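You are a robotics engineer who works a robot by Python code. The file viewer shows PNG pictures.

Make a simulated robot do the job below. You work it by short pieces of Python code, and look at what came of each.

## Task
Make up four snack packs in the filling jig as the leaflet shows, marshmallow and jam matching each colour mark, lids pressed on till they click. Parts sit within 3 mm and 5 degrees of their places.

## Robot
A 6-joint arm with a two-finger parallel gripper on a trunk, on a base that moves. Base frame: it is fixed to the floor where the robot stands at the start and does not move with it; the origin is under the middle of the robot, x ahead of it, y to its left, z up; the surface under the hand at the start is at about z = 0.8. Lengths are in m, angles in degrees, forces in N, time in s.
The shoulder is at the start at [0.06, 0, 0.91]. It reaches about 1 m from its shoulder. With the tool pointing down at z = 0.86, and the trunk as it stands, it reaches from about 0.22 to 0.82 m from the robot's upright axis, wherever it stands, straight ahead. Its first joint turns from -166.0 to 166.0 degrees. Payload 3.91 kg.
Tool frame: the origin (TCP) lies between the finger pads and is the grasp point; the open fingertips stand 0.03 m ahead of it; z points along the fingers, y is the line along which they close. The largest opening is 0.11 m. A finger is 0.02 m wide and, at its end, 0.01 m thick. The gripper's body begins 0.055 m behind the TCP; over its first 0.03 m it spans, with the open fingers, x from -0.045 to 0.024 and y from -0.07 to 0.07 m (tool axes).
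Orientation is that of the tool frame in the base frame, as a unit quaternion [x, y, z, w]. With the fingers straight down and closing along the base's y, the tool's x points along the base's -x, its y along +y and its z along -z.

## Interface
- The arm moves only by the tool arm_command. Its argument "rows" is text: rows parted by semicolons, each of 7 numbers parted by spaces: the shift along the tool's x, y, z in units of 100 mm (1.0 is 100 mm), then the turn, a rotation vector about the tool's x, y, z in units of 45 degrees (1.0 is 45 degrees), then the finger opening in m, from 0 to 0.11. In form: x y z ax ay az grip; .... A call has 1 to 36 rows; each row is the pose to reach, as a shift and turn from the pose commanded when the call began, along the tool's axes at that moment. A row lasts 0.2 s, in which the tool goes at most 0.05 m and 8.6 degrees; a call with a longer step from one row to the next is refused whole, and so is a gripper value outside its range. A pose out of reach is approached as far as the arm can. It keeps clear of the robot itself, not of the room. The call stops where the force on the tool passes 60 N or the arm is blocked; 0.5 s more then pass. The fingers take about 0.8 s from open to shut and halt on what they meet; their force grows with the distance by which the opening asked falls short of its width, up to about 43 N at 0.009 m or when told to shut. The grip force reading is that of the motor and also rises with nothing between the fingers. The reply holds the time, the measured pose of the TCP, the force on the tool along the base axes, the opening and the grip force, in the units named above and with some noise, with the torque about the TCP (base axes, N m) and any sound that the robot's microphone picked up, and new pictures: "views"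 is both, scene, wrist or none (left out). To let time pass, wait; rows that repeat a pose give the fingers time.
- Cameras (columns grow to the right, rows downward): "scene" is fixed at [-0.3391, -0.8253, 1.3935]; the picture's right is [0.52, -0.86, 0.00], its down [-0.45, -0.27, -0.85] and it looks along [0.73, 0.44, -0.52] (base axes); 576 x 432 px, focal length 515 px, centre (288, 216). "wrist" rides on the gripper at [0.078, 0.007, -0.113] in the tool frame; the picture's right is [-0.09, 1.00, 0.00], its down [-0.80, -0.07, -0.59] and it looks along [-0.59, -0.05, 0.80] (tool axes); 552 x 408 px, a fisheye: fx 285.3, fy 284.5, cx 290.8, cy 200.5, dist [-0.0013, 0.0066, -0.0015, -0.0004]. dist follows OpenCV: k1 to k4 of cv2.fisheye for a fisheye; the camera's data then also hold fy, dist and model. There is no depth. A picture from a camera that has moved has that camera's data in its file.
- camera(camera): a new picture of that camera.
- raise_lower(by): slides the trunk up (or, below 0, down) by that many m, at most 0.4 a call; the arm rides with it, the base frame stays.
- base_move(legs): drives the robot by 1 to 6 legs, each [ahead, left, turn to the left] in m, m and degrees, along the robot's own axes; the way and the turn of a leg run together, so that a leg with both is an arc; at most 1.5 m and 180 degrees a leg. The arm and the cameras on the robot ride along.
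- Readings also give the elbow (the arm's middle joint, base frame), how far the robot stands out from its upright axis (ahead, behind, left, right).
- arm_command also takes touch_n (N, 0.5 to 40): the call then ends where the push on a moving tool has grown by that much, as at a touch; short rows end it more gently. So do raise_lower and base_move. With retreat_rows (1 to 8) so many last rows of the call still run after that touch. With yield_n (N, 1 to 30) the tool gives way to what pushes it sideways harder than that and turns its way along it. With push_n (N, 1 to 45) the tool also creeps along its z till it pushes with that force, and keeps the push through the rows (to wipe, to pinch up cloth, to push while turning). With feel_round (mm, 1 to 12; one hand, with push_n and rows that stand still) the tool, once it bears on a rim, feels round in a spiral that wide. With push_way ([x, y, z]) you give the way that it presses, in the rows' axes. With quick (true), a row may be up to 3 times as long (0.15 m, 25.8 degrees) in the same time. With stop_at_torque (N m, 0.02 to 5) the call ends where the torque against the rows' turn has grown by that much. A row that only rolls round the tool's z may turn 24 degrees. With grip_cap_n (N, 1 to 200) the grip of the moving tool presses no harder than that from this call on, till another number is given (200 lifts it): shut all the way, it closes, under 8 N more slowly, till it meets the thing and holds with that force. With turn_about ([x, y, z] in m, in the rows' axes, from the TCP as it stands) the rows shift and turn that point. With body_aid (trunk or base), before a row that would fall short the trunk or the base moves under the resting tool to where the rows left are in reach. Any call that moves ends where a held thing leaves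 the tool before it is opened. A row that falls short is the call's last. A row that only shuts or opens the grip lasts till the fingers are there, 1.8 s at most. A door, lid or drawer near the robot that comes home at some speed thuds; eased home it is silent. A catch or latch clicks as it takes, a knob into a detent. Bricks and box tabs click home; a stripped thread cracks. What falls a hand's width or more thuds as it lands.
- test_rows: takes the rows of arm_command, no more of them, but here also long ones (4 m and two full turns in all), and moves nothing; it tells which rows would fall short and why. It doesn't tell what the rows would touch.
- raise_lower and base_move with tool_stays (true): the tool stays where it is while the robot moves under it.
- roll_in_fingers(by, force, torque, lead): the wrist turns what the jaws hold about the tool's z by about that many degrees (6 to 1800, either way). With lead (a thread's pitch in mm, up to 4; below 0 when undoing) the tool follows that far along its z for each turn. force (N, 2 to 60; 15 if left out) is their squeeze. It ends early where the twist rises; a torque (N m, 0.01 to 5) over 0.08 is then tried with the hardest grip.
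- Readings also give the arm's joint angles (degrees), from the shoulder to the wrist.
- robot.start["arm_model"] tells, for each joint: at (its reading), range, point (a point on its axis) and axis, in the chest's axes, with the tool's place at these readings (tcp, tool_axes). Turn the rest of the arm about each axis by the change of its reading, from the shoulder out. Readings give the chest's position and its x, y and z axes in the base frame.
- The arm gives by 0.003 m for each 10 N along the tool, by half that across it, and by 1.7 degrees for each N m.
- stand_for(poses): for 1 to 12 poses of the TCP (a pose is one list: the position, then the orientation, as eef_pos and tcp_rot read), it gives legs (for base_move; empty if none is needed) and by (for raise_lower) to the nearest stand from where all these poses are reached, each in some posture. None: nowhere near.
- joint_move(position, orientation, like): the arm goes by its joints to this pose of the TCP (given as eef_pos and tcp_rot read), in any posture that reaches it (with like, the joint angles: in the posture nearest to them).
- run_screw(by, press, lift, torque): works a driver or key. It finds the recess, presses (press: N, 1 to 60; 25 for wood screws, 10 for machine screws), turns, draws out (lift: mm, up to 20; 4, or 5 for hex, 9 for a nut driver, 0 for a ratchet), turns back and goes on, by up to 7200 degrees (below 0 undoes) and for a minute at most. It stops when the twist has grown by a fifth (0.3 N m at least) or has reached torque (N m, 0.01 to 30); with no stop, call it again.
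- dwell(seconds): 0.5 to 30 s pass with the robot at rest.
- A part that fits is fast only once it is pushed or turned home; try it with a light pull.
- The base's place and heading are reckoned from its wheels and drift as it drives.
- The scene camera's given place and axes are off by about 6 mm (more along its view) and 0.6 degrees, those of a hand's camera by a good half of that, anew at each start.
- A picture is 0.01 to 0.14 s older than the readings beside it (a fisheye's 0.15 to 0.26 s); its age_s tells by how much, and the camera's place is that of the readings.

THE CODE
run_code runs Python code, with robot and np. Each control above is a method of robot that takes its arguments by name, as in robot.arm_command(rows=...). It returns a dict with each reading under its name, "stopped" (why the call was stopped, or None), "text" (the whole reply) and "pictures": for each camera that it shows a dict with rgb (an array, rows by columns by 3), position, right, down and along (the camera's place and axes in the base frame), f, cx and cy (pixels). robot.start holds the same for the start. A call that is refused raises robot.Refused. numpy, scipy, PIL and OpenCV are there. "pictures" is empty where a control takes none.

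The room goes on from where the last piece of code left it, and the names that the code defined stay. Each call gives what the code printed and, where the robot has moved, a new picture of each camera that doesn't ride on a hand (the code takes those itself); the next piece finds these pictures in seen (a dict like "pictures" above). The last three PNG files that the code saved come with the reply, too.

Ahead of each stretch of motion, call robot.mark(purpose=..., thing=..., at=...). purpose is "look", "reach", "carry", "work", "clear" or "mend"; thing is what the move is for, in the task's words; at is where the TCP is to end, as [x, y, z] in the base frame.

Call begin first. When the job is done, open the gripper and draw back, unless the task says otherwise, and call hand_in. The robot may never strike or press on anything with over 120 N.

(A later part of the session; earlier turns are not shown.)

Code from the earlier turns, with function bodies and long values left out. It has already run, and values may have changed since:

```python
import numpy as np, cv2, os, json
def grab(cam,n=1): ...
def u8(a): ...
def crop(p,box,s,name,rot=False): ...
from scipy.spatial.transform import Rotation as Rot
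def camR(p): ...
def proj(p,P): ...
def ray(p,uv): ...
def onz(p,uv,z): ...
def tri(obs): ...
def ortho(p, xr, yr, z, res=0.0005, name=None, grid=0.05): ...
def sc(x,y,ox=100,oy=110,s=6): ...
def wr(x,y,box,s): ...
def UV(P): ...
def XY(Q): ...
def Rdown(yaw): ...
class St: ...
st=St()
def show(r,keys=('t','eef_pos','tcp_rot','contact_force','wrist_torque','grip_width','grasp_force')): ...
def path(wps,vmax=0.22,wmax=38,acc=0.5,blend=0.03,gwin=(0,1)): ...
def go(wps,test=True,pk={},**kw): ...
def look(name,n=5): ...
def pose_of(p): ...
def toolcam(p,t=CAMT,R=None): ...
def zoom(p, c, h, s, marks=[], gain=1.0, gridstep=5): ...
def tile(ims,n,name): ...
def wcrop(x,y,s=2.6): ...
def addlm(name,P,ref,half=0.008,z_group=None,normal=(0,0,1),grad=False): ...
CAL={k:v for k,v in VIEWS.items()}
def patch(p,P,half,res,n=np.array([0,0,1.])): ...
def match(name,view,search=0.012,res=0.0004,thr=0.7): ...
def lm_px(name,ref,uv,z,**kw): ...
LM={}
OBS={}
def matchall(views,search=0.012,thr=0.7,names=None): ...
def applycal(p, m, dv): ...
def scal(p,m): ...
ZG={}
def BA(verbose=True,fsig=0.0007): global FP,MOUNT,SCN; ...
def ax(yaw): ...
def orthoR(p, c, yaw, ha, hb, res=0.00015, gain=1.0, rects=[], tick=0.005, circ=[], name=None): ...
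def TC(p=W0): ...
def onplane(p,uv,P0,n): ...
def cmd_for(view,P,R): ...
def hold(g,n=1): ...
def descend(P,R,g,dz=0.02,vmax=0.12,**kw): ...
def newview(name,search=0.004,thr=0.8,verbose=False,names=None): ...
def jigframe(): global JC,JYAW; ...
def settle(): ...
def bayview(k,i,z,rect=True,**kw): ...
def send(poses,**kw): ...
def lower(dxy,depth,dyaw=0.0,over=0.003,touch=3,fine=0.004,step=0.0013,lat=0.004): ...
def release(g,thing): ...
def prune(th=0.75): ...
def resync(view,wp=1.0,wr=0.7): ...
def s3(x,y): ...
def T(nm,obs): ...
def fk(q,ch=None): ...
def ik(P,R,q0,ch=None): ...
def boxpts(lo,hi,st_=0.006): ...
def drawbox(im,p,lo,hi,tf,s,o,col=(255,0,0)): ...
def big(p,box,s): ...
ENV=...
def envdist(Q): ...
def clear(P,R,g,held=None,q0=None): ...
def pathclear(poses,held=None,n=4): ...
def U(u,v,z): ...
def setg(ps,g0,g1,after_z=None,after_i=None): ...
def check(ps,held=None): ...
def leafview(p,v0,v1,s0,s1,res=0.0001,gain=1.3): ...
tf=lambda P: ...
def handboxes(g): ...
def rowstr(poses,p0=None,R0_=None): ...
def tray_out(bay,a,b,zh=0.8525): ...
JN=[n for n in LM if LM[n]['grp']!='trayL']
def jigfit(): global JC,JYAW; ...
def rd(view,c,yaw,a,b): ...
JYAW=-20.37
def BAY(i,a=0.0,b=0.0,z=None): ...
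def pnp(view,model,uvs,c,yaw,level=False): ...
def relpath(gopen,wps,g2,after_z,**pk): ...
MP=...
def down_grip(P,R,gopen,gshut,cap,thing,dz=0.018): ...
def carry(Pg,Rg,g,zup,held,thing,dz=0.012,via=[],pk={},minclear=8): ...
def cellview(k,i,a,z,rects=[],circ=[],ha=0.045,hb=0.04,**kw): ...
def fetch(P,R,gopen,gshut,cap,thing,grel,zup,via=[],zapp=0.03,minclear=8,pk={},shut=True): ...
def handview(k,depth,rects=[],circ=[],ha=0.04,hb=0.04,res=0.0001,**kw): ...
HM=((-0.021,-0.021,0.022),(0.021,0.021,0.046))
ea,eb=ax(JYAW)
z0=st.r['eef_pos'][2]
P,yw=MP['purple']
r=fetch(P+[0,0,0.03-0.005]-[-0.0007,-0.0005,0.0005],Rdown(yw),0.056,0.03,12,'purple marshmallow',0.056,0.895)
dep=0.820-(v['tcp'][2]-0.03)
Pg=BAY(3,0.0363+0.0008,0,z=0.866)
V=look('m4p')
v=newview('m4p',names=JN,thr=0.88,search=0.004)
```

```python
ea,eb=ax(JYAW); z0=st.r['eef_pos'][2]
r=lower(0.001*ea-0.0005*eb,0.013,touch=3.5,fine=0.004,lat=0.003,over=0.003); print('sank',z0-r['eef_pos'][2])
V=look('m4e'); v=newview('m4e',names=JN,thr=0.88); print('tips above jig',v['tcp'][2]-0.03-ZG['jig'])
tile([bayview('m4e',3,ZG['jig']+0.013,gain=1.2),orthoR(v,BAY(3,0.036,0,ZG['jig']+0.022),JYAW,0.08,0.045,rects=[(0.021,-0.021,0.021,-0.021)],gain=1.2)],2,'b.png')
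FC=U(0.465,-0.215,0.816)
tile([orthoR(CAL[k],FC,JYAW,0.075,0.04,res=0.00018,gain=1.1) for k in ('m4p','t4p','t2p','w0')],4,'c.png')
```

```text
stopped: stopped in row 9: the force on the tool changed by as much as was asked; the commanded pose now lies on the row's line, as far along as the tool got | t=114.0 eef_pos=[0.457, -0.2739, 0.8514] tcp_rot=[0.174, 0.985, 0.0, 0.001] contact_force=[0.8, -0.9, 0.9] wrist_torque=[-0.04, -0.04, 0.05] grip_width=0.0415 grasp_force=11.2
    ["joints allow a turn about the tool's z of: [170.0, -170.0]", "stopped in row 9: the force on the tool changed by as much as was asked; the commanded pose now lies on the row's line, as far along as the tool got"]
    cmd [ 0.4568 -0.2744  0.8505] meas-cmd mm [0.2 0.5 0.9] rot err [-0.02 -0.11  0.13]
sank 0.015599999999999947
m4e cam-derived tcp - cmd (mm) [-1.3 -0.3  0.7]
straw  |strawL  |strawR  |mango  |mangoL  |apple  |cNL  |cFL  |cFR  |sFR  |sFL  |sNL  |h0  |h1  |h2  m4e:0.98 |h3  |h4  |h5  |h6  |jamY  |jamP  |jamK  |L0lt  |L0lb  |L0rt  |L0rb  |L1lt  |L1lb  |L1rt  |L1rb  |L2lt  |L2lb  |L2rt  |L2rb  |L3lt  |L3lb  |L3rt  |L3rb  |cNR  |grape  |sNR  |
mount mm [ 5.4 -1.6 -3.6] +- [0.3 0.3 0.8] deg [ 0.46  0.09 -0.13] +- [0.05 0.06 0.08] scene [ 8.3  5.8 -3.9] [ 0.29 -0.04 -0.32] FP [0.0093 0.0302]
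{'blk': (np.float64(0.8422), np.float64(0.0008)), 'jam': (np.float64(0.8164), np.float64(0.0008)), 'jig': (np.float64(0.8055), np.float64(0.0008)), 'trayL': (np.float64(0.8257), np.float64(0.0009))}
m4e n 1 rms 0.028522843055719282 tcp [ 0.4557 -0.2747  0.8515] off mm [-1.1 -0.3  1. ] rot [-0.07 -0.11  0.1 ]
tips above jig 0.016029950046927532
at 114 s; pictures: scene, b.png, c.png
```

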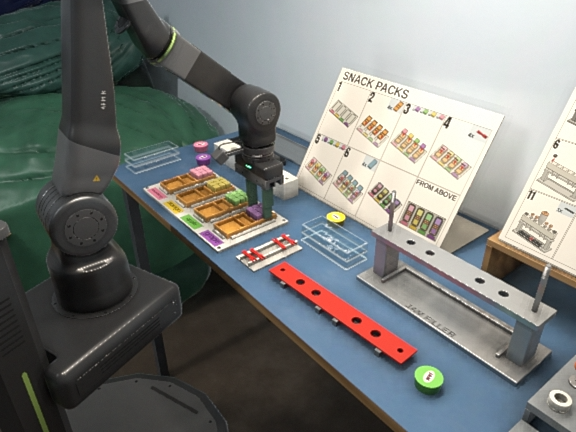

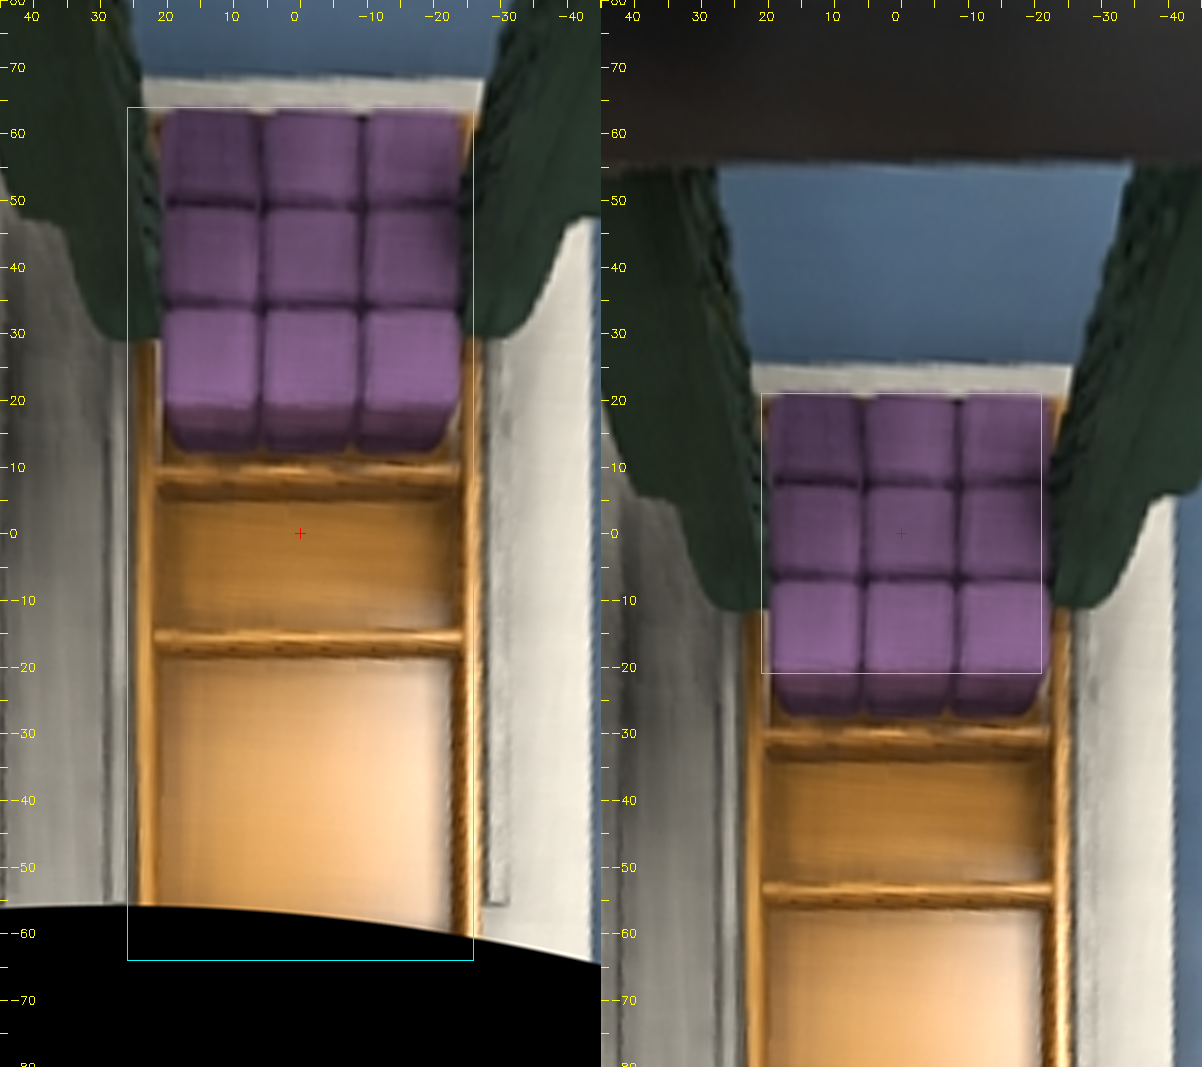

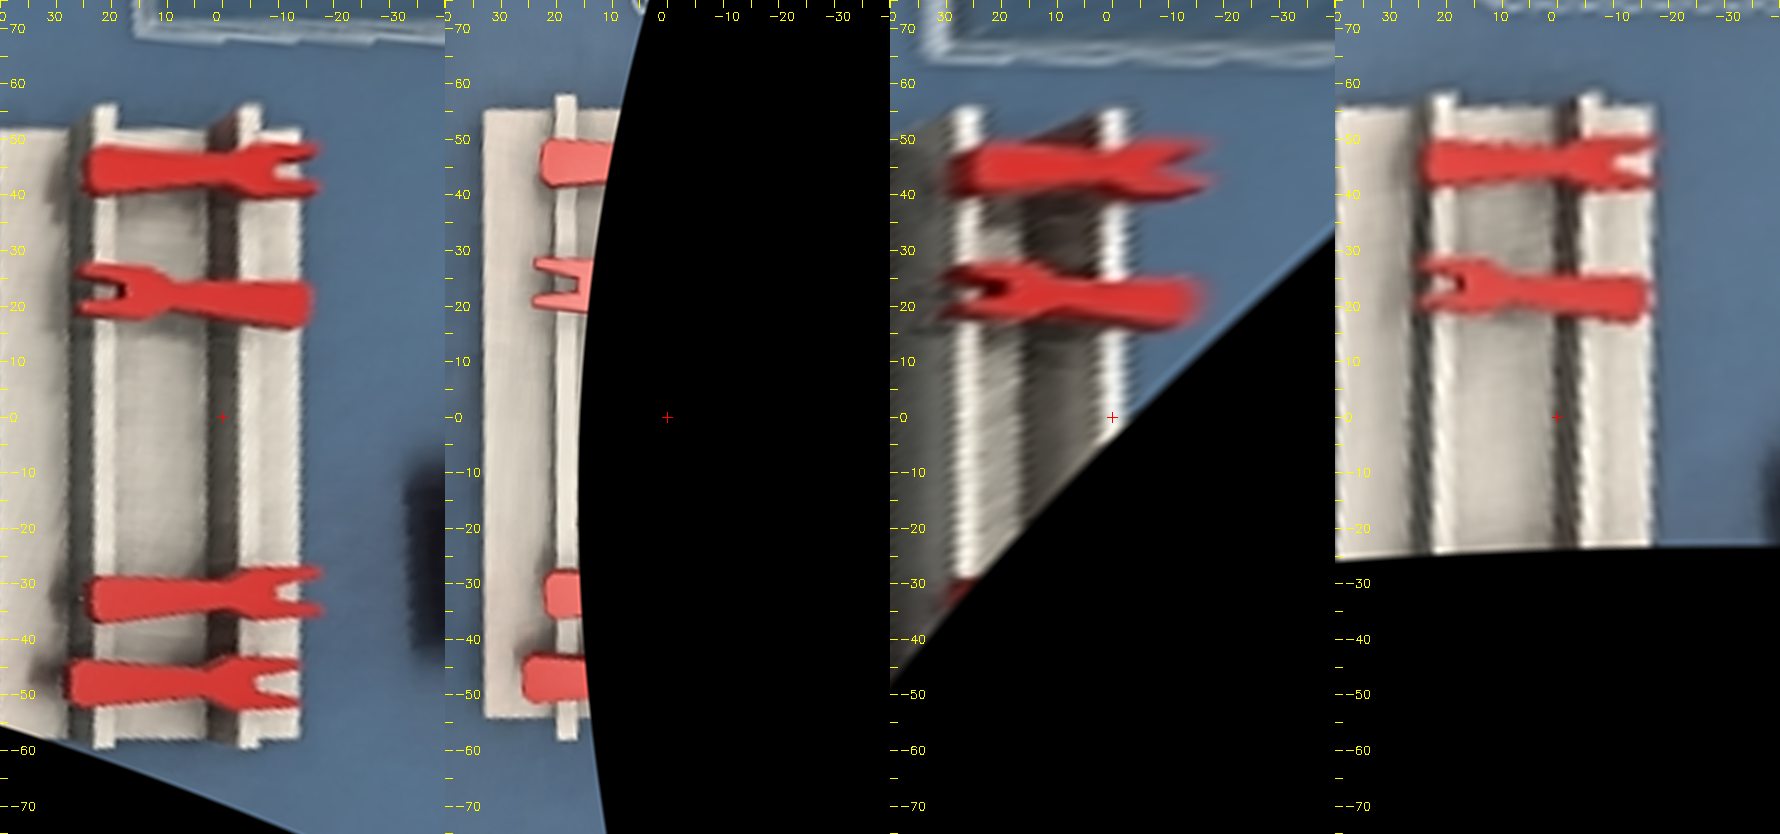

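```python
ENV['red']=((0.40,-0.60,0.796),(0.475,-0.255,0.815)); ENV['lidsM']=((0.53,-0.36,0.796),(0.62,-0.195,0.84))
resync('m4e',0.6,0.5)
Ph=U(0.465-0.0323+0.004,-0.215+0.002,0.872)
r=fetch(Ph,Rdown(JYAW+2),0.054,0.03,8,'fork',0.054,0.885,zapp=0.008,shut=False); settle()
V=look('f1h',6); v=newview('f1h',names=JN,thr=0.88)
crop(V,(0,0,552,408),2.0,'a.png',True)
tile([orthoR(CAL[k],FC-[0,0,0.0013],JYAW,0.065,0.035,res=0.00012,gain=1.1) for k in ('f1h','m4p')],2,'c.png')
```

```text
10 rows
clearance mm: [(27, ('f-', 'red'), 9), (36, ('f-', 'lidsM'), 4), (50, ('f-u', 'lidsM'), 4), (53, ('f-u', 'red'), 9), (71, ('body', 'lidsM'), 0), (74, ('f+', 'lidsM'), 6)]
stopped: None | t=116.8 eef_pos=[0.3369, -0.349, 0.8741] tcp_rot=[0.162, 0.987, 0.001, -0.002] contact_force=[-0.7, -0.3, -0.3] wrist_torque=[0.01, -0.01, -0.03] grip_width=0.0536 grasp_force=0.0
    ["joints allow a turn about the tool's z of: [200.0, -140.0]"]
    cmd [ 0.3363 -0.3507  0.872 ] meas-cmd mm [0.6 1.7 2.1] rot err [ 0.15  0.21 -0.28]
stopped: None | t=117.3 eef_pos=[0.3369, -0.3488, 0.8742] tcp_rot=[0.163, 0.987, 0.0, -0.003] contact_force=[0.6, 0.1, 0.2] wrist_torque=[0.01, -0.01, 0.04] grip_width=0.0536 grasp_force=0.1
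    ['mean force: [-0.23, -0.1, -0.24]']
f1h cam-derived tcp - cmd (mm) [0.4 0.6 0.8]
straw  |strawL  |strawR  |mango  |mangoL  |apple  f1h:0.95 |cNL  |cFL  |cFR  |sFR  |sFL  |sNL  |h0  |h1  |h2  |h3  |h4  f1h:0.89 |h5  |h6  |jamY  |jamP  |jamK  |L0lt  |L0lb  |L0rt  |L0rb  |L1lt  |L1lb  |L1rt  |L1rb  |L2lt  |L2lb  |L2rt  f1h:0.99 |L2rb  f1h:0.99 |L3lt  f1h:0.99 |L3lb  f1h:0.99 |L3rt  f1h:1.00 |L3rb  f1h:0.98 |cNR  f1h:0.99 |grape  f1h:0.98 |sNR  |
mount mm [ 5.4 -1.6 -3.7] +- [0.3 0.2 0.8] deg [ 0.47  0.09 -0.11] +- [0.05 0.06 0.07] scene [ 7.9  5.5 -3.7] [ 0.29 -0.04 -0.32] FP [0.0093 0.0302]
{'blk': (np.float64(0.8422), np.float64(0.0008)), 'jam': (np.float64(0.8164), np.float64(0.0008)), 'jig': (np.float64(0.8054), np.float64(0.0008)), 'trayL': (np.float64(0.8257), np.float64(0.0009))}
f1h n 10 rms 0.11768487010052932 tcp [ 0.3364 -0.3501  0.8724] off mm [0.1 0.6 0.4] rot [-0.02  0.31 -0.39]
at 117 s; pictures: scene, a.png, c.png
```

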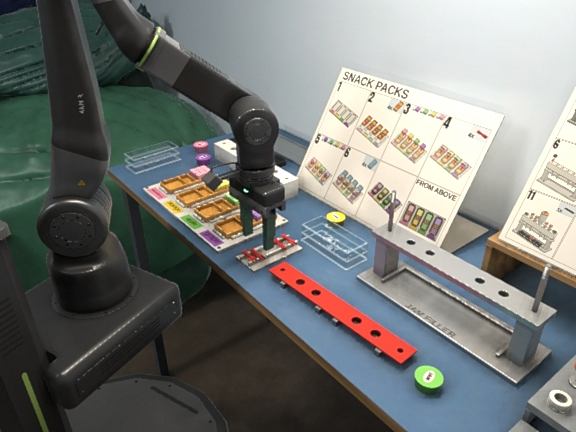

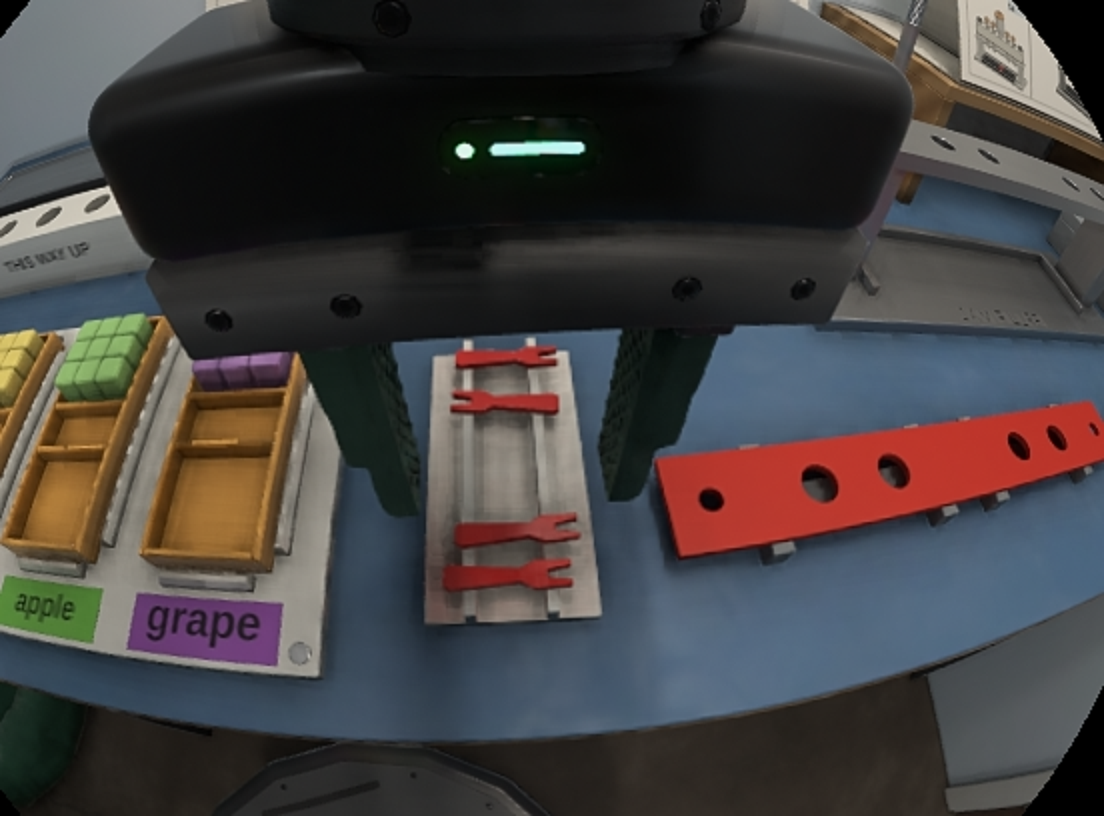

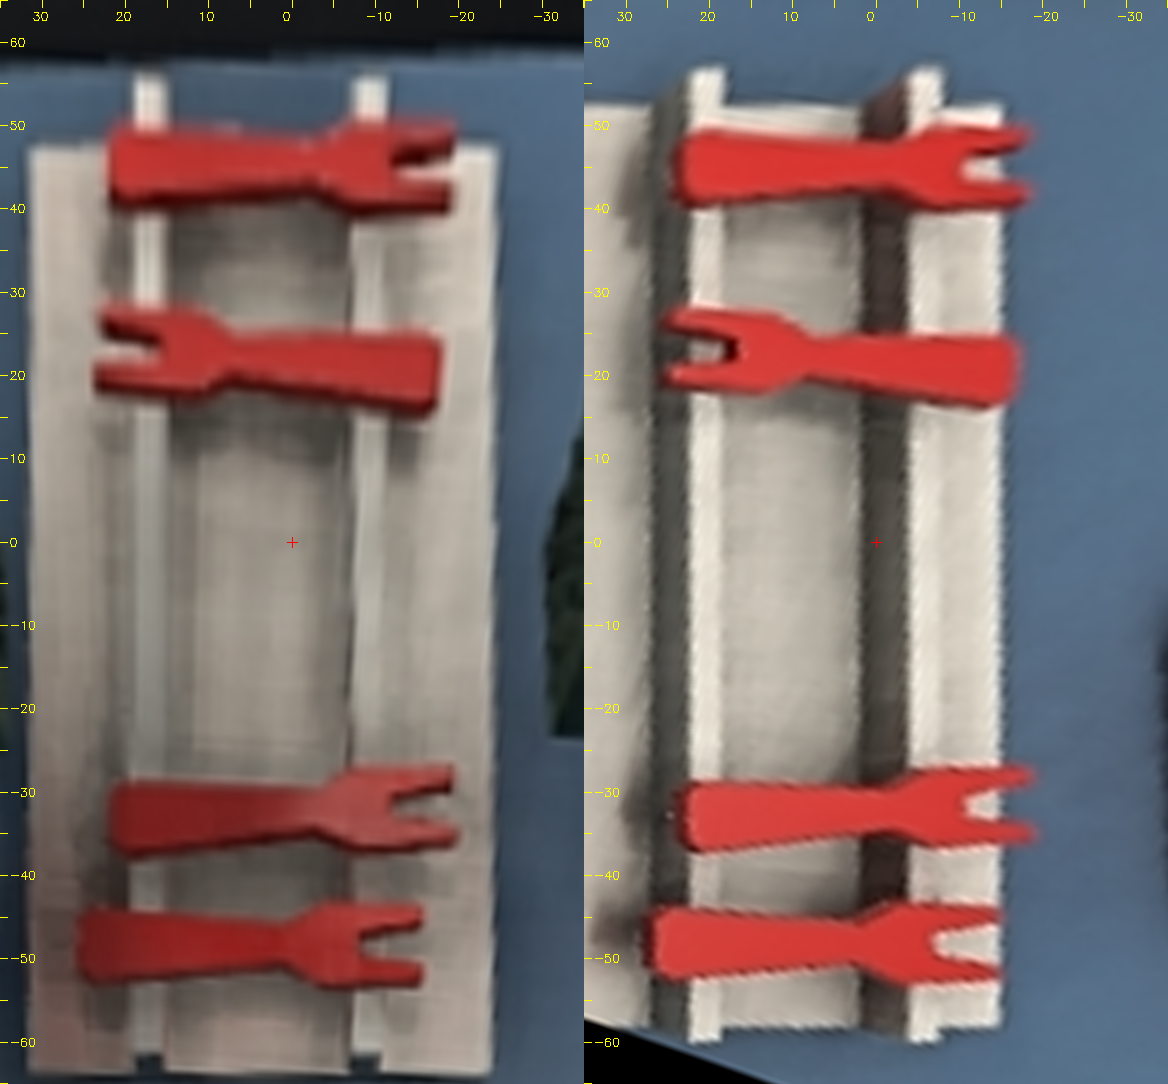

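```python
ea,eb=ax(JYAW); fc=FC-[0,0,0.0013]
def lm_ab(name,view,c,a,b,z,**kw): addlm(name,onz(CAL[view],rd(view,c,JYAW,a,b),z),view,**kw)
FK={'F1':(45.6,1.3),'F2':(22,2.8),'F3':(-32.2,1.0),'F4':(-48,5.0)}
for k,(a,b) in FK.items():
    lm_ab(k+'a','f1h',fc,a,b+17,0.8147,half=0.007,z_group='fork'); lm_ab(k+'b','f1h',fc,a,b-15,0.8147,half=0.007,z_group='fork')
for n,(a,b) in dict(rkNL=(-63.5,31.5),rkNR=(-63.5,-24),rkFL=(47.5,31.5)).items(): lm_ab(n,'f1h',fc,a,b,0.801,half=0.0045,z_group='rack')
lm_px('red0','f1h',wcrop(711,499,2),0.813,half=0.008,z_group='red'); lm_px('red1','f1h',wcrop(820,482,2),0.813,half=0.011,z_group='red'); lm_px('red2','f1h',wcrop(893,471,2),0.813,half=0.011,z_group='red')
NEW=[n for n in LM if LM[n]['grp'] in('fork','rack','red')]
matchall(['m4p','m4e','m3p','m3e','t4p','t4e','t2p','t2e','w0','r0'],0.004,0.88,NEW); matchall(['scene'],0.005,0.85,['red0','red1','red2'])
addlm('sFR2',onz(CAL['t4p'],wcrop(981,750),ZG['jig']+0.0005),'t4p',half=0.006,grad=True); matchall(['m3p','m3e','t2p','t2e','t4e'],0.003,0.8,['sFR2'])
BA(False); prune(0.9)
for k in ('m4p','m4e','f1h'): print(k,np.round((CAL[k]['tcp']-CAL[k]['cmd_p'])*1e3,1))
fc=np.r_[FC[:2],ZG['fork']]
tile([orthoR(CAL[k],fc,JYAW,0.065,0.035,res=0.00012,gain=1.1) for k in ('f1h','m4p')],2,'c.png')
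```

```text
F1a  |F1b  |F2a  |F2b  |F3a  |F3b  |F4a  |F4b  |rkNL  m3p:0.92 m3e:0.92 t4p:0.98 t4e:0.98 |rkNR  m4p:0.99 m4e:0.99 m3p:0.96 m3e:0.92 |rkFL  m4p:0.98 m4e:0.98 m3p:0.96 m3e:0.96 t4p:0.99 t4e:0.99 t2p:0.95 t2e:0.95 w0:0.97 |red0  m4p:0.99 m4e:1.00 r0:0.99 |red1  m4p:0.91 |red2  |
red0  scene:0.96 |red1  scene:0.91 |red2  scene:0.91 |
sFR2  t4e:0.89 |
mount mm [ 5.5 -1.4 -3.8] +- [0.3 0.2 0.8] deg [ 0.48  0.1  -0.07] +- [0.04 0.06 0.06] scene [ 7.2  3.6 -4.2] [ 0.36 -0.06 -0.29] FP [0.0093 0.0302]
{'blk': (np.float64(0.8423), np.float64(0.0008)), 'jam': (np.float64(0.8164), np.float64(0.0008)), 'jig': (np.float64(0.8055), np.float64(0.0008)), 'rack': (np.float64(0.8022), np.float64(0.0008)), 'red': (np.float64(0.8134), np.float64(0.0009)), 'trayL': (np.float64(0.8257), np.float64(0.0009))}
m4p [-0.6  0.7 -0.6]
m4e [-0.8  0.4  1.1]
f1h [-0.1  0.5  0.4]
Traceback (most recent call last):
  File "code63", line 14, in <module>
    fc=np.r_[FC[:2],ZG['fork']]
                    ~~^^^^^^^^
KeyError: 'fork'
at 117 s; pictures: none, as the robot has not moved
```

```python
half=[(-21,3.1),(-19.5,4.2),(4,2.3),(9,4.6),(21,4.1),(21,2.5),(13,1.4)]
FO=np.array(half+[(x,-y) for x,y in half[::-1]])*1e-3
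def redness(p):
    a=p['rgb'].astype(np.float32)+1; q=(a[...,0]-a[...,1])/(a[...,0]+a[...,1])   # fork ~0.6, tray ~0.2, grey 0
    return q
def forkmask(p,P,Rf,box,th=0.003,ss=6):
    top=proj(p,Rf.apply(np.c_[FO,np.zeros(len(FO))])+P); bot=proj(p,Rf.apply(np.c_[FO,np.full(len(FO),-th)])+P)
    m=np.zeros(((box[3]-box[1])*ss,(box[2]-box[0])*ss),np.uint8); t=lambda q:np.round(((q-box[:2]+.5)*ss-.5)*16).astype(np.int32)
    cv2.fillPoly(m,[t(top)],255,shift=4); cv2.fillPoly(m,[t(bot)],255,shift=4)
    for i in range(len(FO)): cv2.fillConvexPoly(m,t(np.array([top[i-1],top[i],bot[i],bot[i-1]])),255,shift=4)
    m=cv2.erode(m,np.ones((2,2),np.uint8)) if False else m
    return cv2.GaussianBlur(cv2.resize(m.astype(np.float32)/255,None,fx=1/ss,fy=1/ss,interpolation=cv2.INTER_AREA),(0,0),0.8)
def forkfit(views,P0,yaw0,freez=True,lo=0.15,hi=0.5,tilt=False,name=None):
    # yaw: direction in which the tines point; P: middle of the top face
    D=[]
    for k in views:
        p=CAL[k]; uv=proj(p,Rot.from_euler('z',yaw0,degrees=True).apply(np.c_[FO,np.zeros(len(FO))])+P0)
        box=np.r_[np.floor(uv.min(0))-9,np.ceil(uv.max(0))+9].astype(int); box[:2]=np.maximum(box[:2],0); box[2:]=np.minimum(box[2:],[552,408])
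        obs=np.clip((redness(p)[box[1]:box[3],box[0]:box[2]]-lo)/(hi-lo),0,1); D.append((p,box,cv2.GaussianBlur(obs,(0,0),0.5)))
    def pose(x): return P0+np.r_[x[:2],x[2] if freez else 0]*1e-3,Rot.from_euler('z',yaw0+x[3],degrees=True)*Rot.from_euler('y',x[4] if tilt else 0,degrees=True)
    def f(x,W=None):
        P,Rf=pose(x); out=[]
        for i,(p,box,obs) in enumerate(D): out.append(((forkmask(p,P,Rf,box)-obs)*(1 if W is None else W[i])).ravel())
        return np.r_[np.concatenate(out),x*0.01]
    x=np.zeros(5)
    for rad,stp in ((5,0.4),(3,0.25),(2,0.2)):
        P,Rf=pose(x); W=[cv2.dilate((forkmask(p,P,Rf,box)>0.3).astype(np.uint8),np.ones((2*rad+1,)*2,np.uint8)) for p,box,obs in D]
        for it in range(6):
            e=f(x,W); J=np.stack([(f(x+d,W)-f(x-d,W))/(2*stp) for d in np.eye(5)*stp],1); x=x-np.clip(np.linalg.solve(J.T@J+1e-3*np.eye(5),J.T@e),-1.5,1.5)
    P,Rf=pose(x)
    if name:
        ims=[]
        for p,box,obs in D:
            c=(box[:2]+box[2:])/2; im=zoom(p,c,48,7,gain=1.2); uv=proj(p,Rf.apply(np.c_[FO,np.zeros(len(FO))])+P)
            cv2.polylines(im,[np.round((uv-(np.round(c)-48)+.5)*7-.5).astype(np.int32)],True,(0,255,255),1); ims.append(im)
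        tile(ims,min(3,len(ims)),name)
    return P,yaw0+x[3],x[4],float(np.sqrt((f(x,W)**2).sum()/sum(w.sum() for w in W)))
for k in [n for n in LM if LM[n]['grp']=='fork']:
    LM.pop(k); [OBS.pop(q) for q in list(OBS) if q[0]==k]
jigfit(); ea,eb=ax(JYAW); FPOS={}
for k,(a,b) in FK.items():
    views=['f1h','m4p','m4e']+(['w0','t2p'] if k in('F1','F2') else [])
    P,yw,_,e=forkfit(views,fc+a*1e-3*ea+b*1e-3*eb,JYAW+(86 if k=='F2' else -89),name='c.png' if k=='F2' else None); FPOS[k]=(P,yw)
    print(k,UV(P),round(yw-JYAW,1),round(e,3))
```

```text
jig [ 0.4637 -0.1456  0.8055] -20.41 res mm 0.19
F1 [ 0.5109 -0.214   0.8145] -90.0 0.132
F2 [ 0.4877 -0.2128  0.8142] 85.7 0.13
F3 [ 0.4326 -0.2142  0.8145] -87.8 0.155
F4 [ 0.4166 -0.21    0.815 ] -89.9 0.104
at 117 s; pictures: none, as the robot has not moved
```

```python
resync('f1h',1.0,0.8)
P,yw=FPOS['F3']; e1,e2=ax(yw+90)
Pg=P+0.0035*e1+[0,0,0.03-0.0027]
r=down_grip(Pg,Rdown(yw+90),0.054,0.03,8,'fork',dz=0.014)
V=look('f1c'); v=newview('f1c',names=[n for n in LM if LM[n]['grp']!='trayL'],thr=0.9)
JN=[n for n in LM if LM[n]['grp']!='trayL']
def inhand(k,P,yw):
    v=CAL[k]; q=v['Rt'].T@(P-v['tcp']); hy=np.degrees(np.arctan2(-v['Rt'][1,0],-v['Rt'][0,0])); d=(yw-hy+180)%360-180
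    print('in hand mm',np.round(q*1e3,1),'yaw',round(d,1)); return q,d
Pf,yf,_,e=forkfit(['f1c'],P,yw,freez=False,name='d.png'); print(e); q,d=inhand('f1c',Pf,yf)
crop(V,(190,100,400,240),6,'a.png',True)
```

```text
stopped: None | t=120.4 eef_pos=[0.336, -0.3511, 0.8425] tcp_rot=[0.159, 0.987, 0.001, 0.003] contact_force=[-0.2, -0.5, 1.5] wrist_torque=[-0.01, -0.02, 0.0] grip_width=0.0416 grasp_force=8.9
    ['mean force: [-0.13, -0.06, 0.15]', "joints allow a turn about the tool's z of: [200.0, -140.0]"]
    cmd [ 0.3354 -0.3515  0.8418] meas-cmd mm [0.6 0.4 0.7] rot err [ 0.06 -0.36 -0.12]
f1c cam-derived tcp - cmd (mm) [-0.3 -0.5  0.9]
straw  |strawL  |strawR  |mango  |mangoL  |apple  |cNL  |cFL  |cFR  |sFR  |sFL  |sNL  |h0  |h1  |h2  |h3  |h4  |h5  |h6  |jamY  |jamP  |jamK  |L0lt  |L0lb  |L0rt  |L0rb  |L1lt  |L1lb  |L1rt  |L1rb  |L2lt  |L2lb  |L2rt  f1c:0.99 |L2rb  f1c:0.98 |L3lt  f1c:0.99 |L3lb  f1c:0.99 |L3rt  f1c:0.99 |L3rb  f1c:0.99 |cNR  f1c:0.99 |grape  f1c:0.97 |sNR  |rkNL  f1c:0.97 |rkNR  f1c:0.99 |rkFL  |red0  f1c:1.00 |red1  f1c:0.98 |red2  f1c:0.98 |sFR2  |
mount mm [ 5.5 -1.4 -3.8] +- [0.3 0.2 0.8] deg [ 0.48  0.1  -0.06] +- [0.04 0.06 0.06] scene [ 7.6  3.5 -4.2] [ 0.36 -0.05 -0.28] FP [0.0093 0.0302]
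{'blk': (np.float64(0.8423), np.float64(0.0008)), 'jam': (np.float64(0.8165), np.float64(0.0008)), 'jig': (np.float64(0.8055), np.float64(0.0008)), 'rack': (np.float64(0.8024), np.float64(0.0008)), 'red': (np.float64(0.8134), np.float64(0.0009)), 'trayL': (np.float64(0.8258), np.float64(0.0009))}
f1c n 13 rms 0.15577926998662797 tcp [ 0.3355 -0.3521  0.8419] off mm [ 0.1 -0.7  0.1] rot [ 0.01 -0.36 -0.  ]
0.11340850563795228
in hand mm [ 3.5  0.3 27.4] yaw -89.6
at 120 s; pictures: scene, d.png, a.png
```

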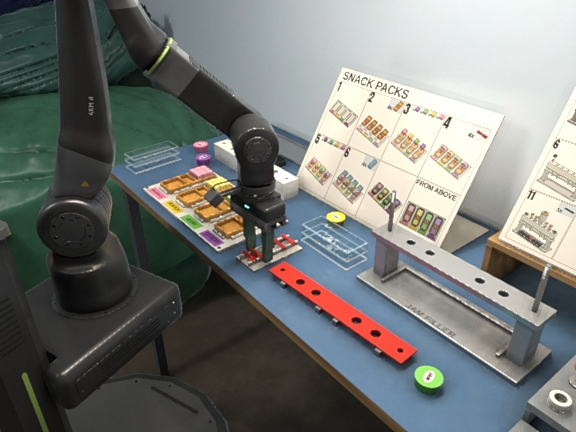

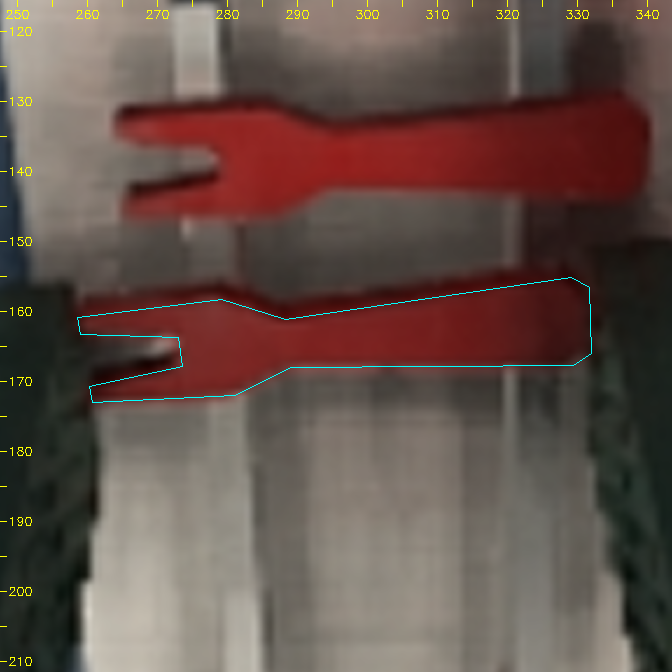

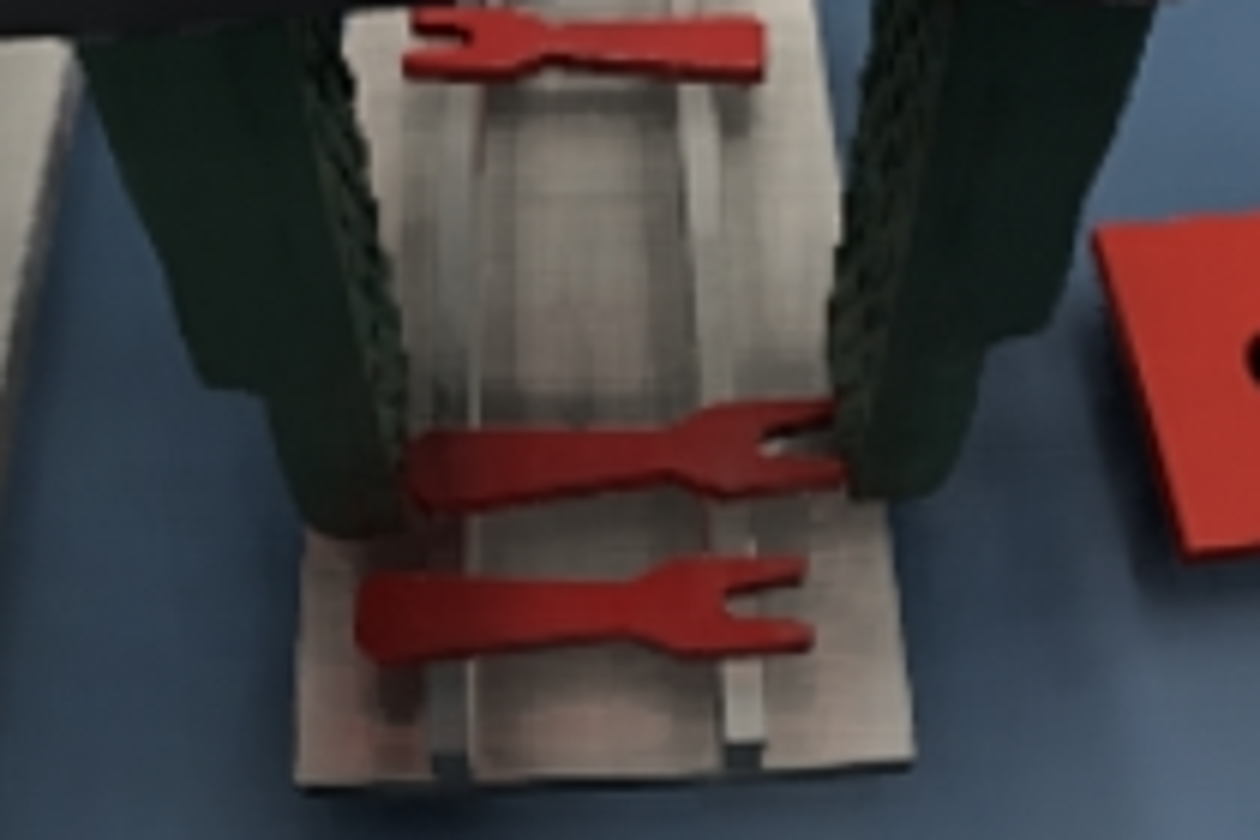

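```python
HF=((-0.002,-0.021,0.027),(0.009,0.021,0.031))
resync('f1c',0.7,0.5)
Pg=BAY(3,-0.0028+q[0],-0.0004-q[1]*0,z=0.8565)
carry(Pg,Rdown(JYAW-(d+90)),0.03,0.885,HF,'fork to the grape tray',dz=0.004)
V=look('f1p'); v=newview('f1p',names=JN,thr=0.9,search=0.003); jigfit()
def held_fork(k,q,d,name=None):
    v=CAL[k]; hy=np.degrees(np.arctan2(-v['Rt'][1,0],-v['Rt'][0,0]))
    Pf,yf,_,e=forkfit([k],v['tcp']+v['Rt']@q,hy+d,freez=False,lo=0.36,hi=0.56,name=name); print('fit',round(e,3)); inhand(k,Pf,yf); return Pf,yf
def rel(i,P,yw,a0):
    ea,eb=ax(JYAW); D=P-BAY(i,a0); print('rel to cell: a %.1f b %.1f z %.1f yaw %.1f'%(D@ea*1e3,D@eb*1e3,D[2]*1e3,(yw-JYAW+90+180)%360-180)); return D@ea,D@eb,(yw-JYAW+90+180)%360-180
Pf,yf=held_fork('f1p',q,d,'d.png'); rel(3,Pf,yf,-0.0028)
tile([bayview('f1p',3,ZG['jig']+0.013,gain=1.2),bayview('f1p',2,ZG['jig']+0.013,gain=1.2)],2,'b.png')
```

```text
9 rows
clearance mm: [(15, ('f-', 'red'), 0), (19, ('held', 'red'), 0), (30, ('f-u', 'red'), 0), (55, ('f+', 'red'), 0), (61, ('f-', 'lidsM'), 4), (62, ('f+u', 'red'), 0)]
stopped: None | t=122.7 eef_pos=[0.4222, -0.2598, 0.8558] tcp_rot=[0.18, 0.984, -0.001, 0.0] contact_force=[-0.5, 1.4, -0.9] wrist_torque=[0.01, 0.01, 0.01] grip_width=0.0416 grasp_force=8.6
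    ["joints allow a turn about the tool's z of: [170.0, -170.0]"]
    cmd [ 0.4214 -0.2613  0.8565] meas-cmd mm [ 0.8  1.5 -0.7] rot err [-0.11  0.02  0.12]
stopped: None | t=123.2 eef_pos=[0.4223, -0.2598, 0.8558] tcp_rot=[0.18, 0.984, 0.0, 0.0] contact_force=[0.5, -0.4, -0.5] wrist_torque=[0.05, 0.01, 0.02] grip_width=0.0416 grasp_force=8.7
    ['mean force: [-0.32, -0.05, -0.06]']
f1p cam-derived tcp - cmd (mm) [-1.   0.7 -0.5]
straw  |strawL  |strawR  |mango  f1p:0.94 |mangoL  |apple  |cNL  |cFL  |cFR  |sFR  |sFL  |sNL  |h0  |h1  |h2  f1p:0.98 |h3  |h4  |h5  |h6  |jamY  |jamP  |jamK  |L0lt  |L0lb  |L0rt  |L0rb  |L1lt  |L1lb  |L1rt  f1p:0.98 |L1rb  f1p:0.99 |L2lt  f1p:0.99 |L2lb  |L2rt  f1p:0.99 |L2rb  |L3lt  f1p:0.99 |L3lb  |L3rt  f1p:0.99 |L3rb  |cNR  f1p:0.92 |grape  |sNR  |rkNL  f1p:0.95 |rkNR  f1p:0.99 |rkFL  f1p:0.98 |red0  f1p:1.00 |red1  f1p:0.91 |red2  |sFR2  |
mount mm [ 5.5 -1.4 -3.8] +- [0.3 0.2 0.8] deg [ 0.49  0.1  -0.06] +- [0.04 0.06 0.06] scene [ 7.6  3.3 -4.1] [ 0.36 -0.05 -0.27] FP [0.0093 0.0302]
{'blk': (np.float64(0.8423), np.float64(0.0008)), 'jam': (np.float64(0.8165), np.float64(0.0008)), 'jig': (np.float64(0.8056), np.float64(0.0008)), 'rack': (np.float64(0.8024), np.float64(0.0008)), 'red': (np.float64(0.8134), np.float64(0.0009)), 'trayL': (np.float64(0.8258), np.float64(0.0009))}
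f1p n 14 rms 0.2199204726281708 tcp [ 0.4208 -0.2599  0.8559] off mm [-0.7  1.4 -0.6] rot [-0.09 -0.05  0.13]
jig [ 0.4637 -0.1456  0.8056] -20.41 res mm 0.16
fit 0.316
in hand mm [ 3.3  0.2 27.4] yaw -89.8
rel to cell: a -0.8 b 0.8 z 23.0 yaw -0.1
at 123 s; pictures: scene, d.png, b.png
```

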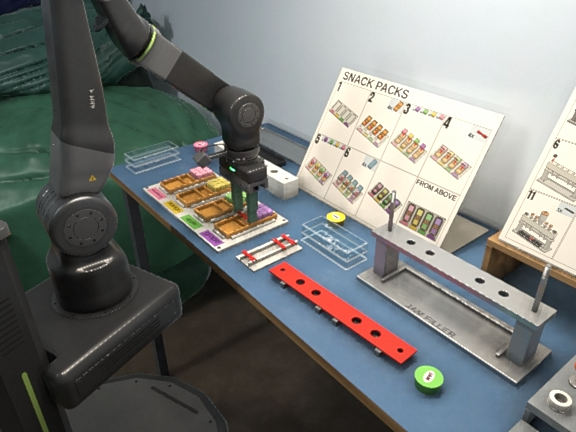

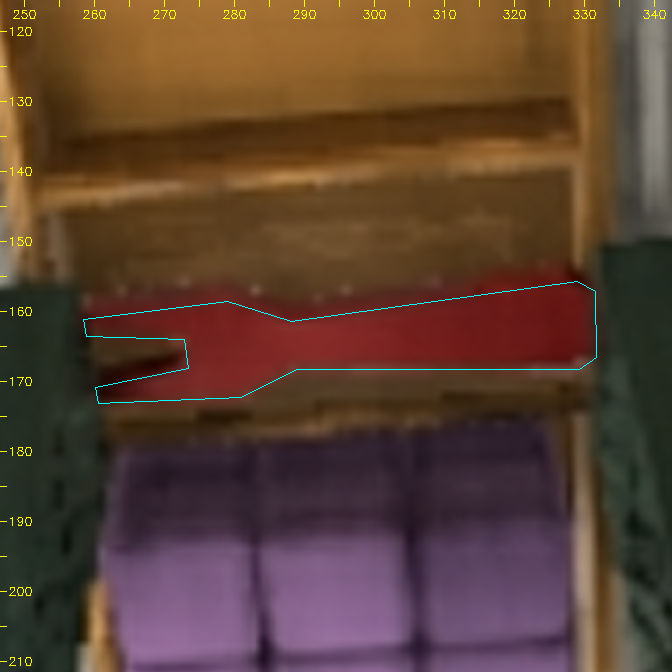

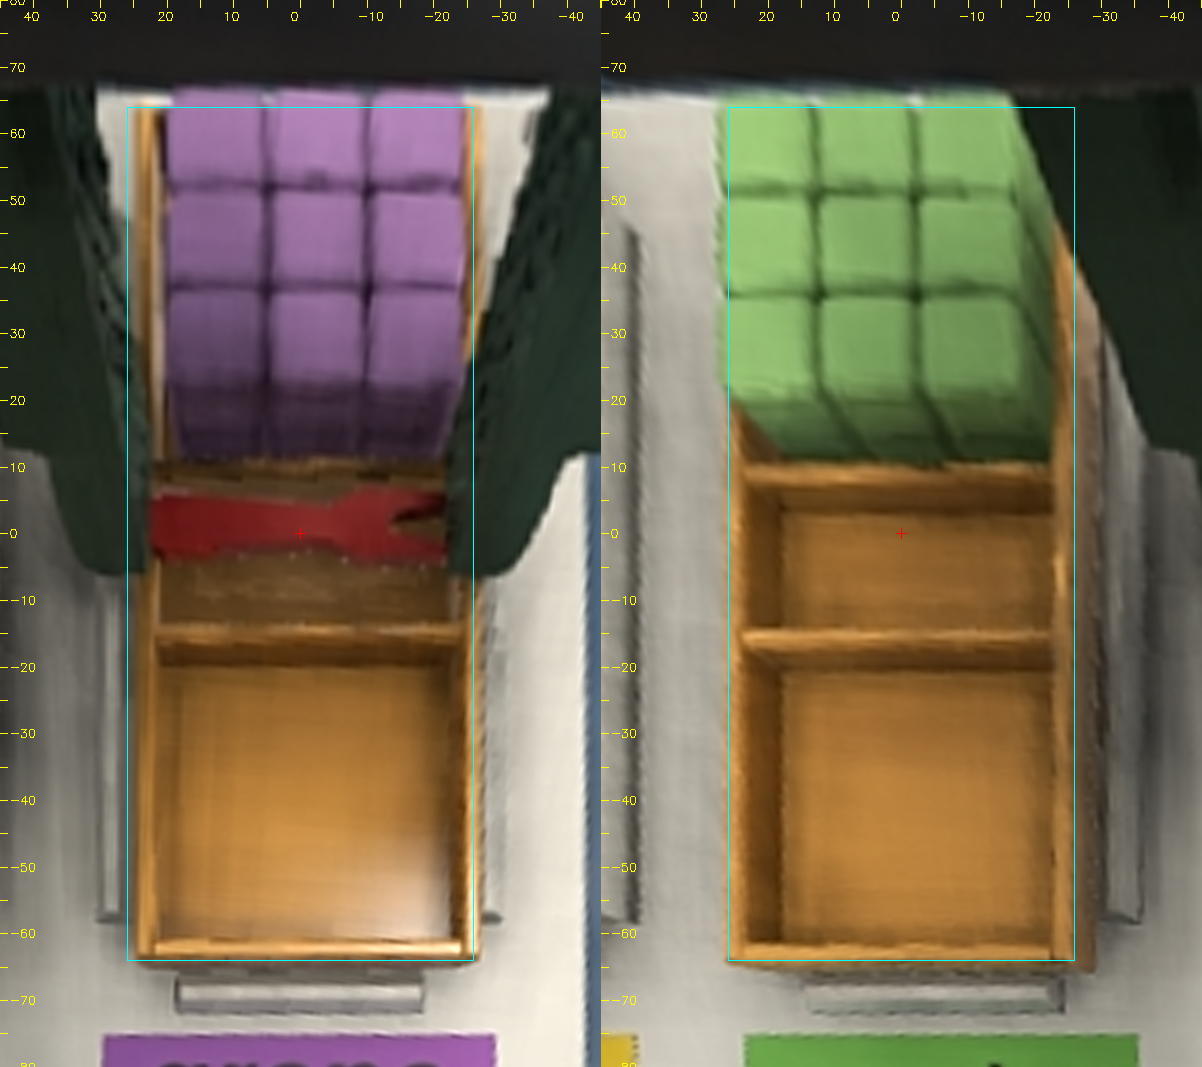

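```python
ea,eb=ax(JYAW)
def ease(d,n=3,dyaw=0):
    return [(st.p+np.array(d)*f,Rot.from_euler('z',dyaw*f,degrees=True)*st.R,st.g) for f in (1-np.cos(np.pi*np.arange(1,n+1)/n))/2]
r=send(ease(0.0012*ea-0.0018*eb-[0,0,0.0033]),touch_n=4)
robot.mark(purpose='clear',thing='fork in the grape tray',at=st.p.tolist())
r=send(hold(0.054)); settle()
V=look('f1e'); v=newview('f1e',names=JN,thr=0.9,search=0.003); print('tips above jig',v['tcp'][2]-0.03-ZG['jig'])
def laid_fork(views,i,name='d.png',freez=False):
    Pf,yf,_,e=forkfit(views,BAY(i,-0.0028,0,ZG['jig']+0.007),JYAW-90,freez=freez,lo=0.36,hi=0.56,name=name); print('fit',round(e,3)); return rel(i,Pf,yf,-0.0028)
laid_fork(['f1e'],3)
tile([bayview('f1e',3,ZG['jig']+0.013,gain=1.3),bayview('f1e',3,ZG['jig']+0.007,gain=1.3)],2,'b.png')
```

```text
stopped: None | t=124.2 eef_pos=[0.4219, -0.2631, 0.8537] tcp_rot=[0.18, 0.984, 0.0, 0.0] contact_force=[-0.1, 0.1, 0.1] wrist_torque=[-0.01, -0.01, 0.0] grip_width=0.0416 grasp_force=8.8
    ["joints allow a turn about the tool's z of: [170.0, -160.0]"]
    cmd [ 0.4219 -0.2634  0.8532] meas-cmd mm [-0.   0.3  0.5] rot err [-0.   -0.    0.12]
stopped: None | t=125.0 eef_pos=[0.4216, -0.2626, 0.8534] tcp_rot=[0.18, 0.984, 0.0, 0.0] contact_force=[-0.4, -0.5, 0.1] wrist_torque=[0.0, 0.0, -0.02] grip_width=0.0544 grasp_force=0.1
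    ['mean force: [0.06, -0.02, 0.06]', "joints allow a turn about the tool's z of: [170.0, -160.0]"]
    cmd [ 0.4219 -0.2634  0.8532] meas-cmd mm [-0.3  0.8  0.2] rot err [-0.   -0.    0.12]
stopped: None | t=125.5 eef_pos=[0.4216, -0.2626, 0.8534] tcp_rot=[0.18, 0.984, 0.0, 0.0] contact_force=[-0.5, -0.6, 0.2] wrist_torque=[0.01, -0.01, 0.04] grip_width=0.0544 grasp_force=0.1
    ['mean force: [0.27, 0.15, -0.07]']
f1e cam-derived tcp - cmd (mm) [-1.6  0.4 -1.8]
straw  |strawL  |strawR  |mango  f1e:0.94 |mangoL  |apple  |cNL  |cFL  |cFR  |sFR  |sFL  |sNL  |h0  |h1  |h2  |h3  |h4  |h5  |h6  |jamY  |jamP  |jamK  |L0lt  |L0lb  |L0rt  |L0rb  |L1lt  |L1lb  |L1rt  f1e:0.98 |L1rb  f1e:0.98 |L2lt  f1e:0.99 |L2lb  |L2rt  f1e:0.99 |L2rb  |L3lt  f1e:0.99 |L3lb  |L3rt  f1e:0.99 |L3rb  |cNR  |grape  |sNR  |rkNL  f1e:0.95 |rkNR  f1e:0.99 |rkFL  f1e:0.99 |red0  f1e:1.00 |red1  f1e:0.90 |red2  |sFR2  |
mount mm [ 5.5 -1.4 -3.8] +- [0.3 0.2 0.8] deg [ 0.49  0.1  -0.05] +- [0.04 0.06 0.06] scene [ 7.3  3.3 -4.2] [ 0.37 -0.05 -0.28] FP [0.0093 0.0302]
{'blk': (np.float64(0.8423), np.float64(0.0008)), 'jam': (np.float64(0.8165), np.float64(0.0008)), 'jig': (np.float64(0.8055), np.float64(0.0008)), 'rack': (np.float64(0.8023), np.float64(0.0008)), 'red': (np.float64(0.8133), np.float64(0.0009)), 'trayL': (np.float64(0.8258), np.float64(0.0009))}
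f1e n 12 rms 0.10338811493237048 tcp [ 0.4214 -0.2626  0.8525] off mm [-0.5  0.9 -0.7] rot [-0.06 -0.02  0.15]
tips above jig 0.016979918959393103
fit 0.341
rel to cell: a -3.3 b -2.7 z 7.0 yaw -5.2
at 126 s; pictures: scene, d.png, b.png
```

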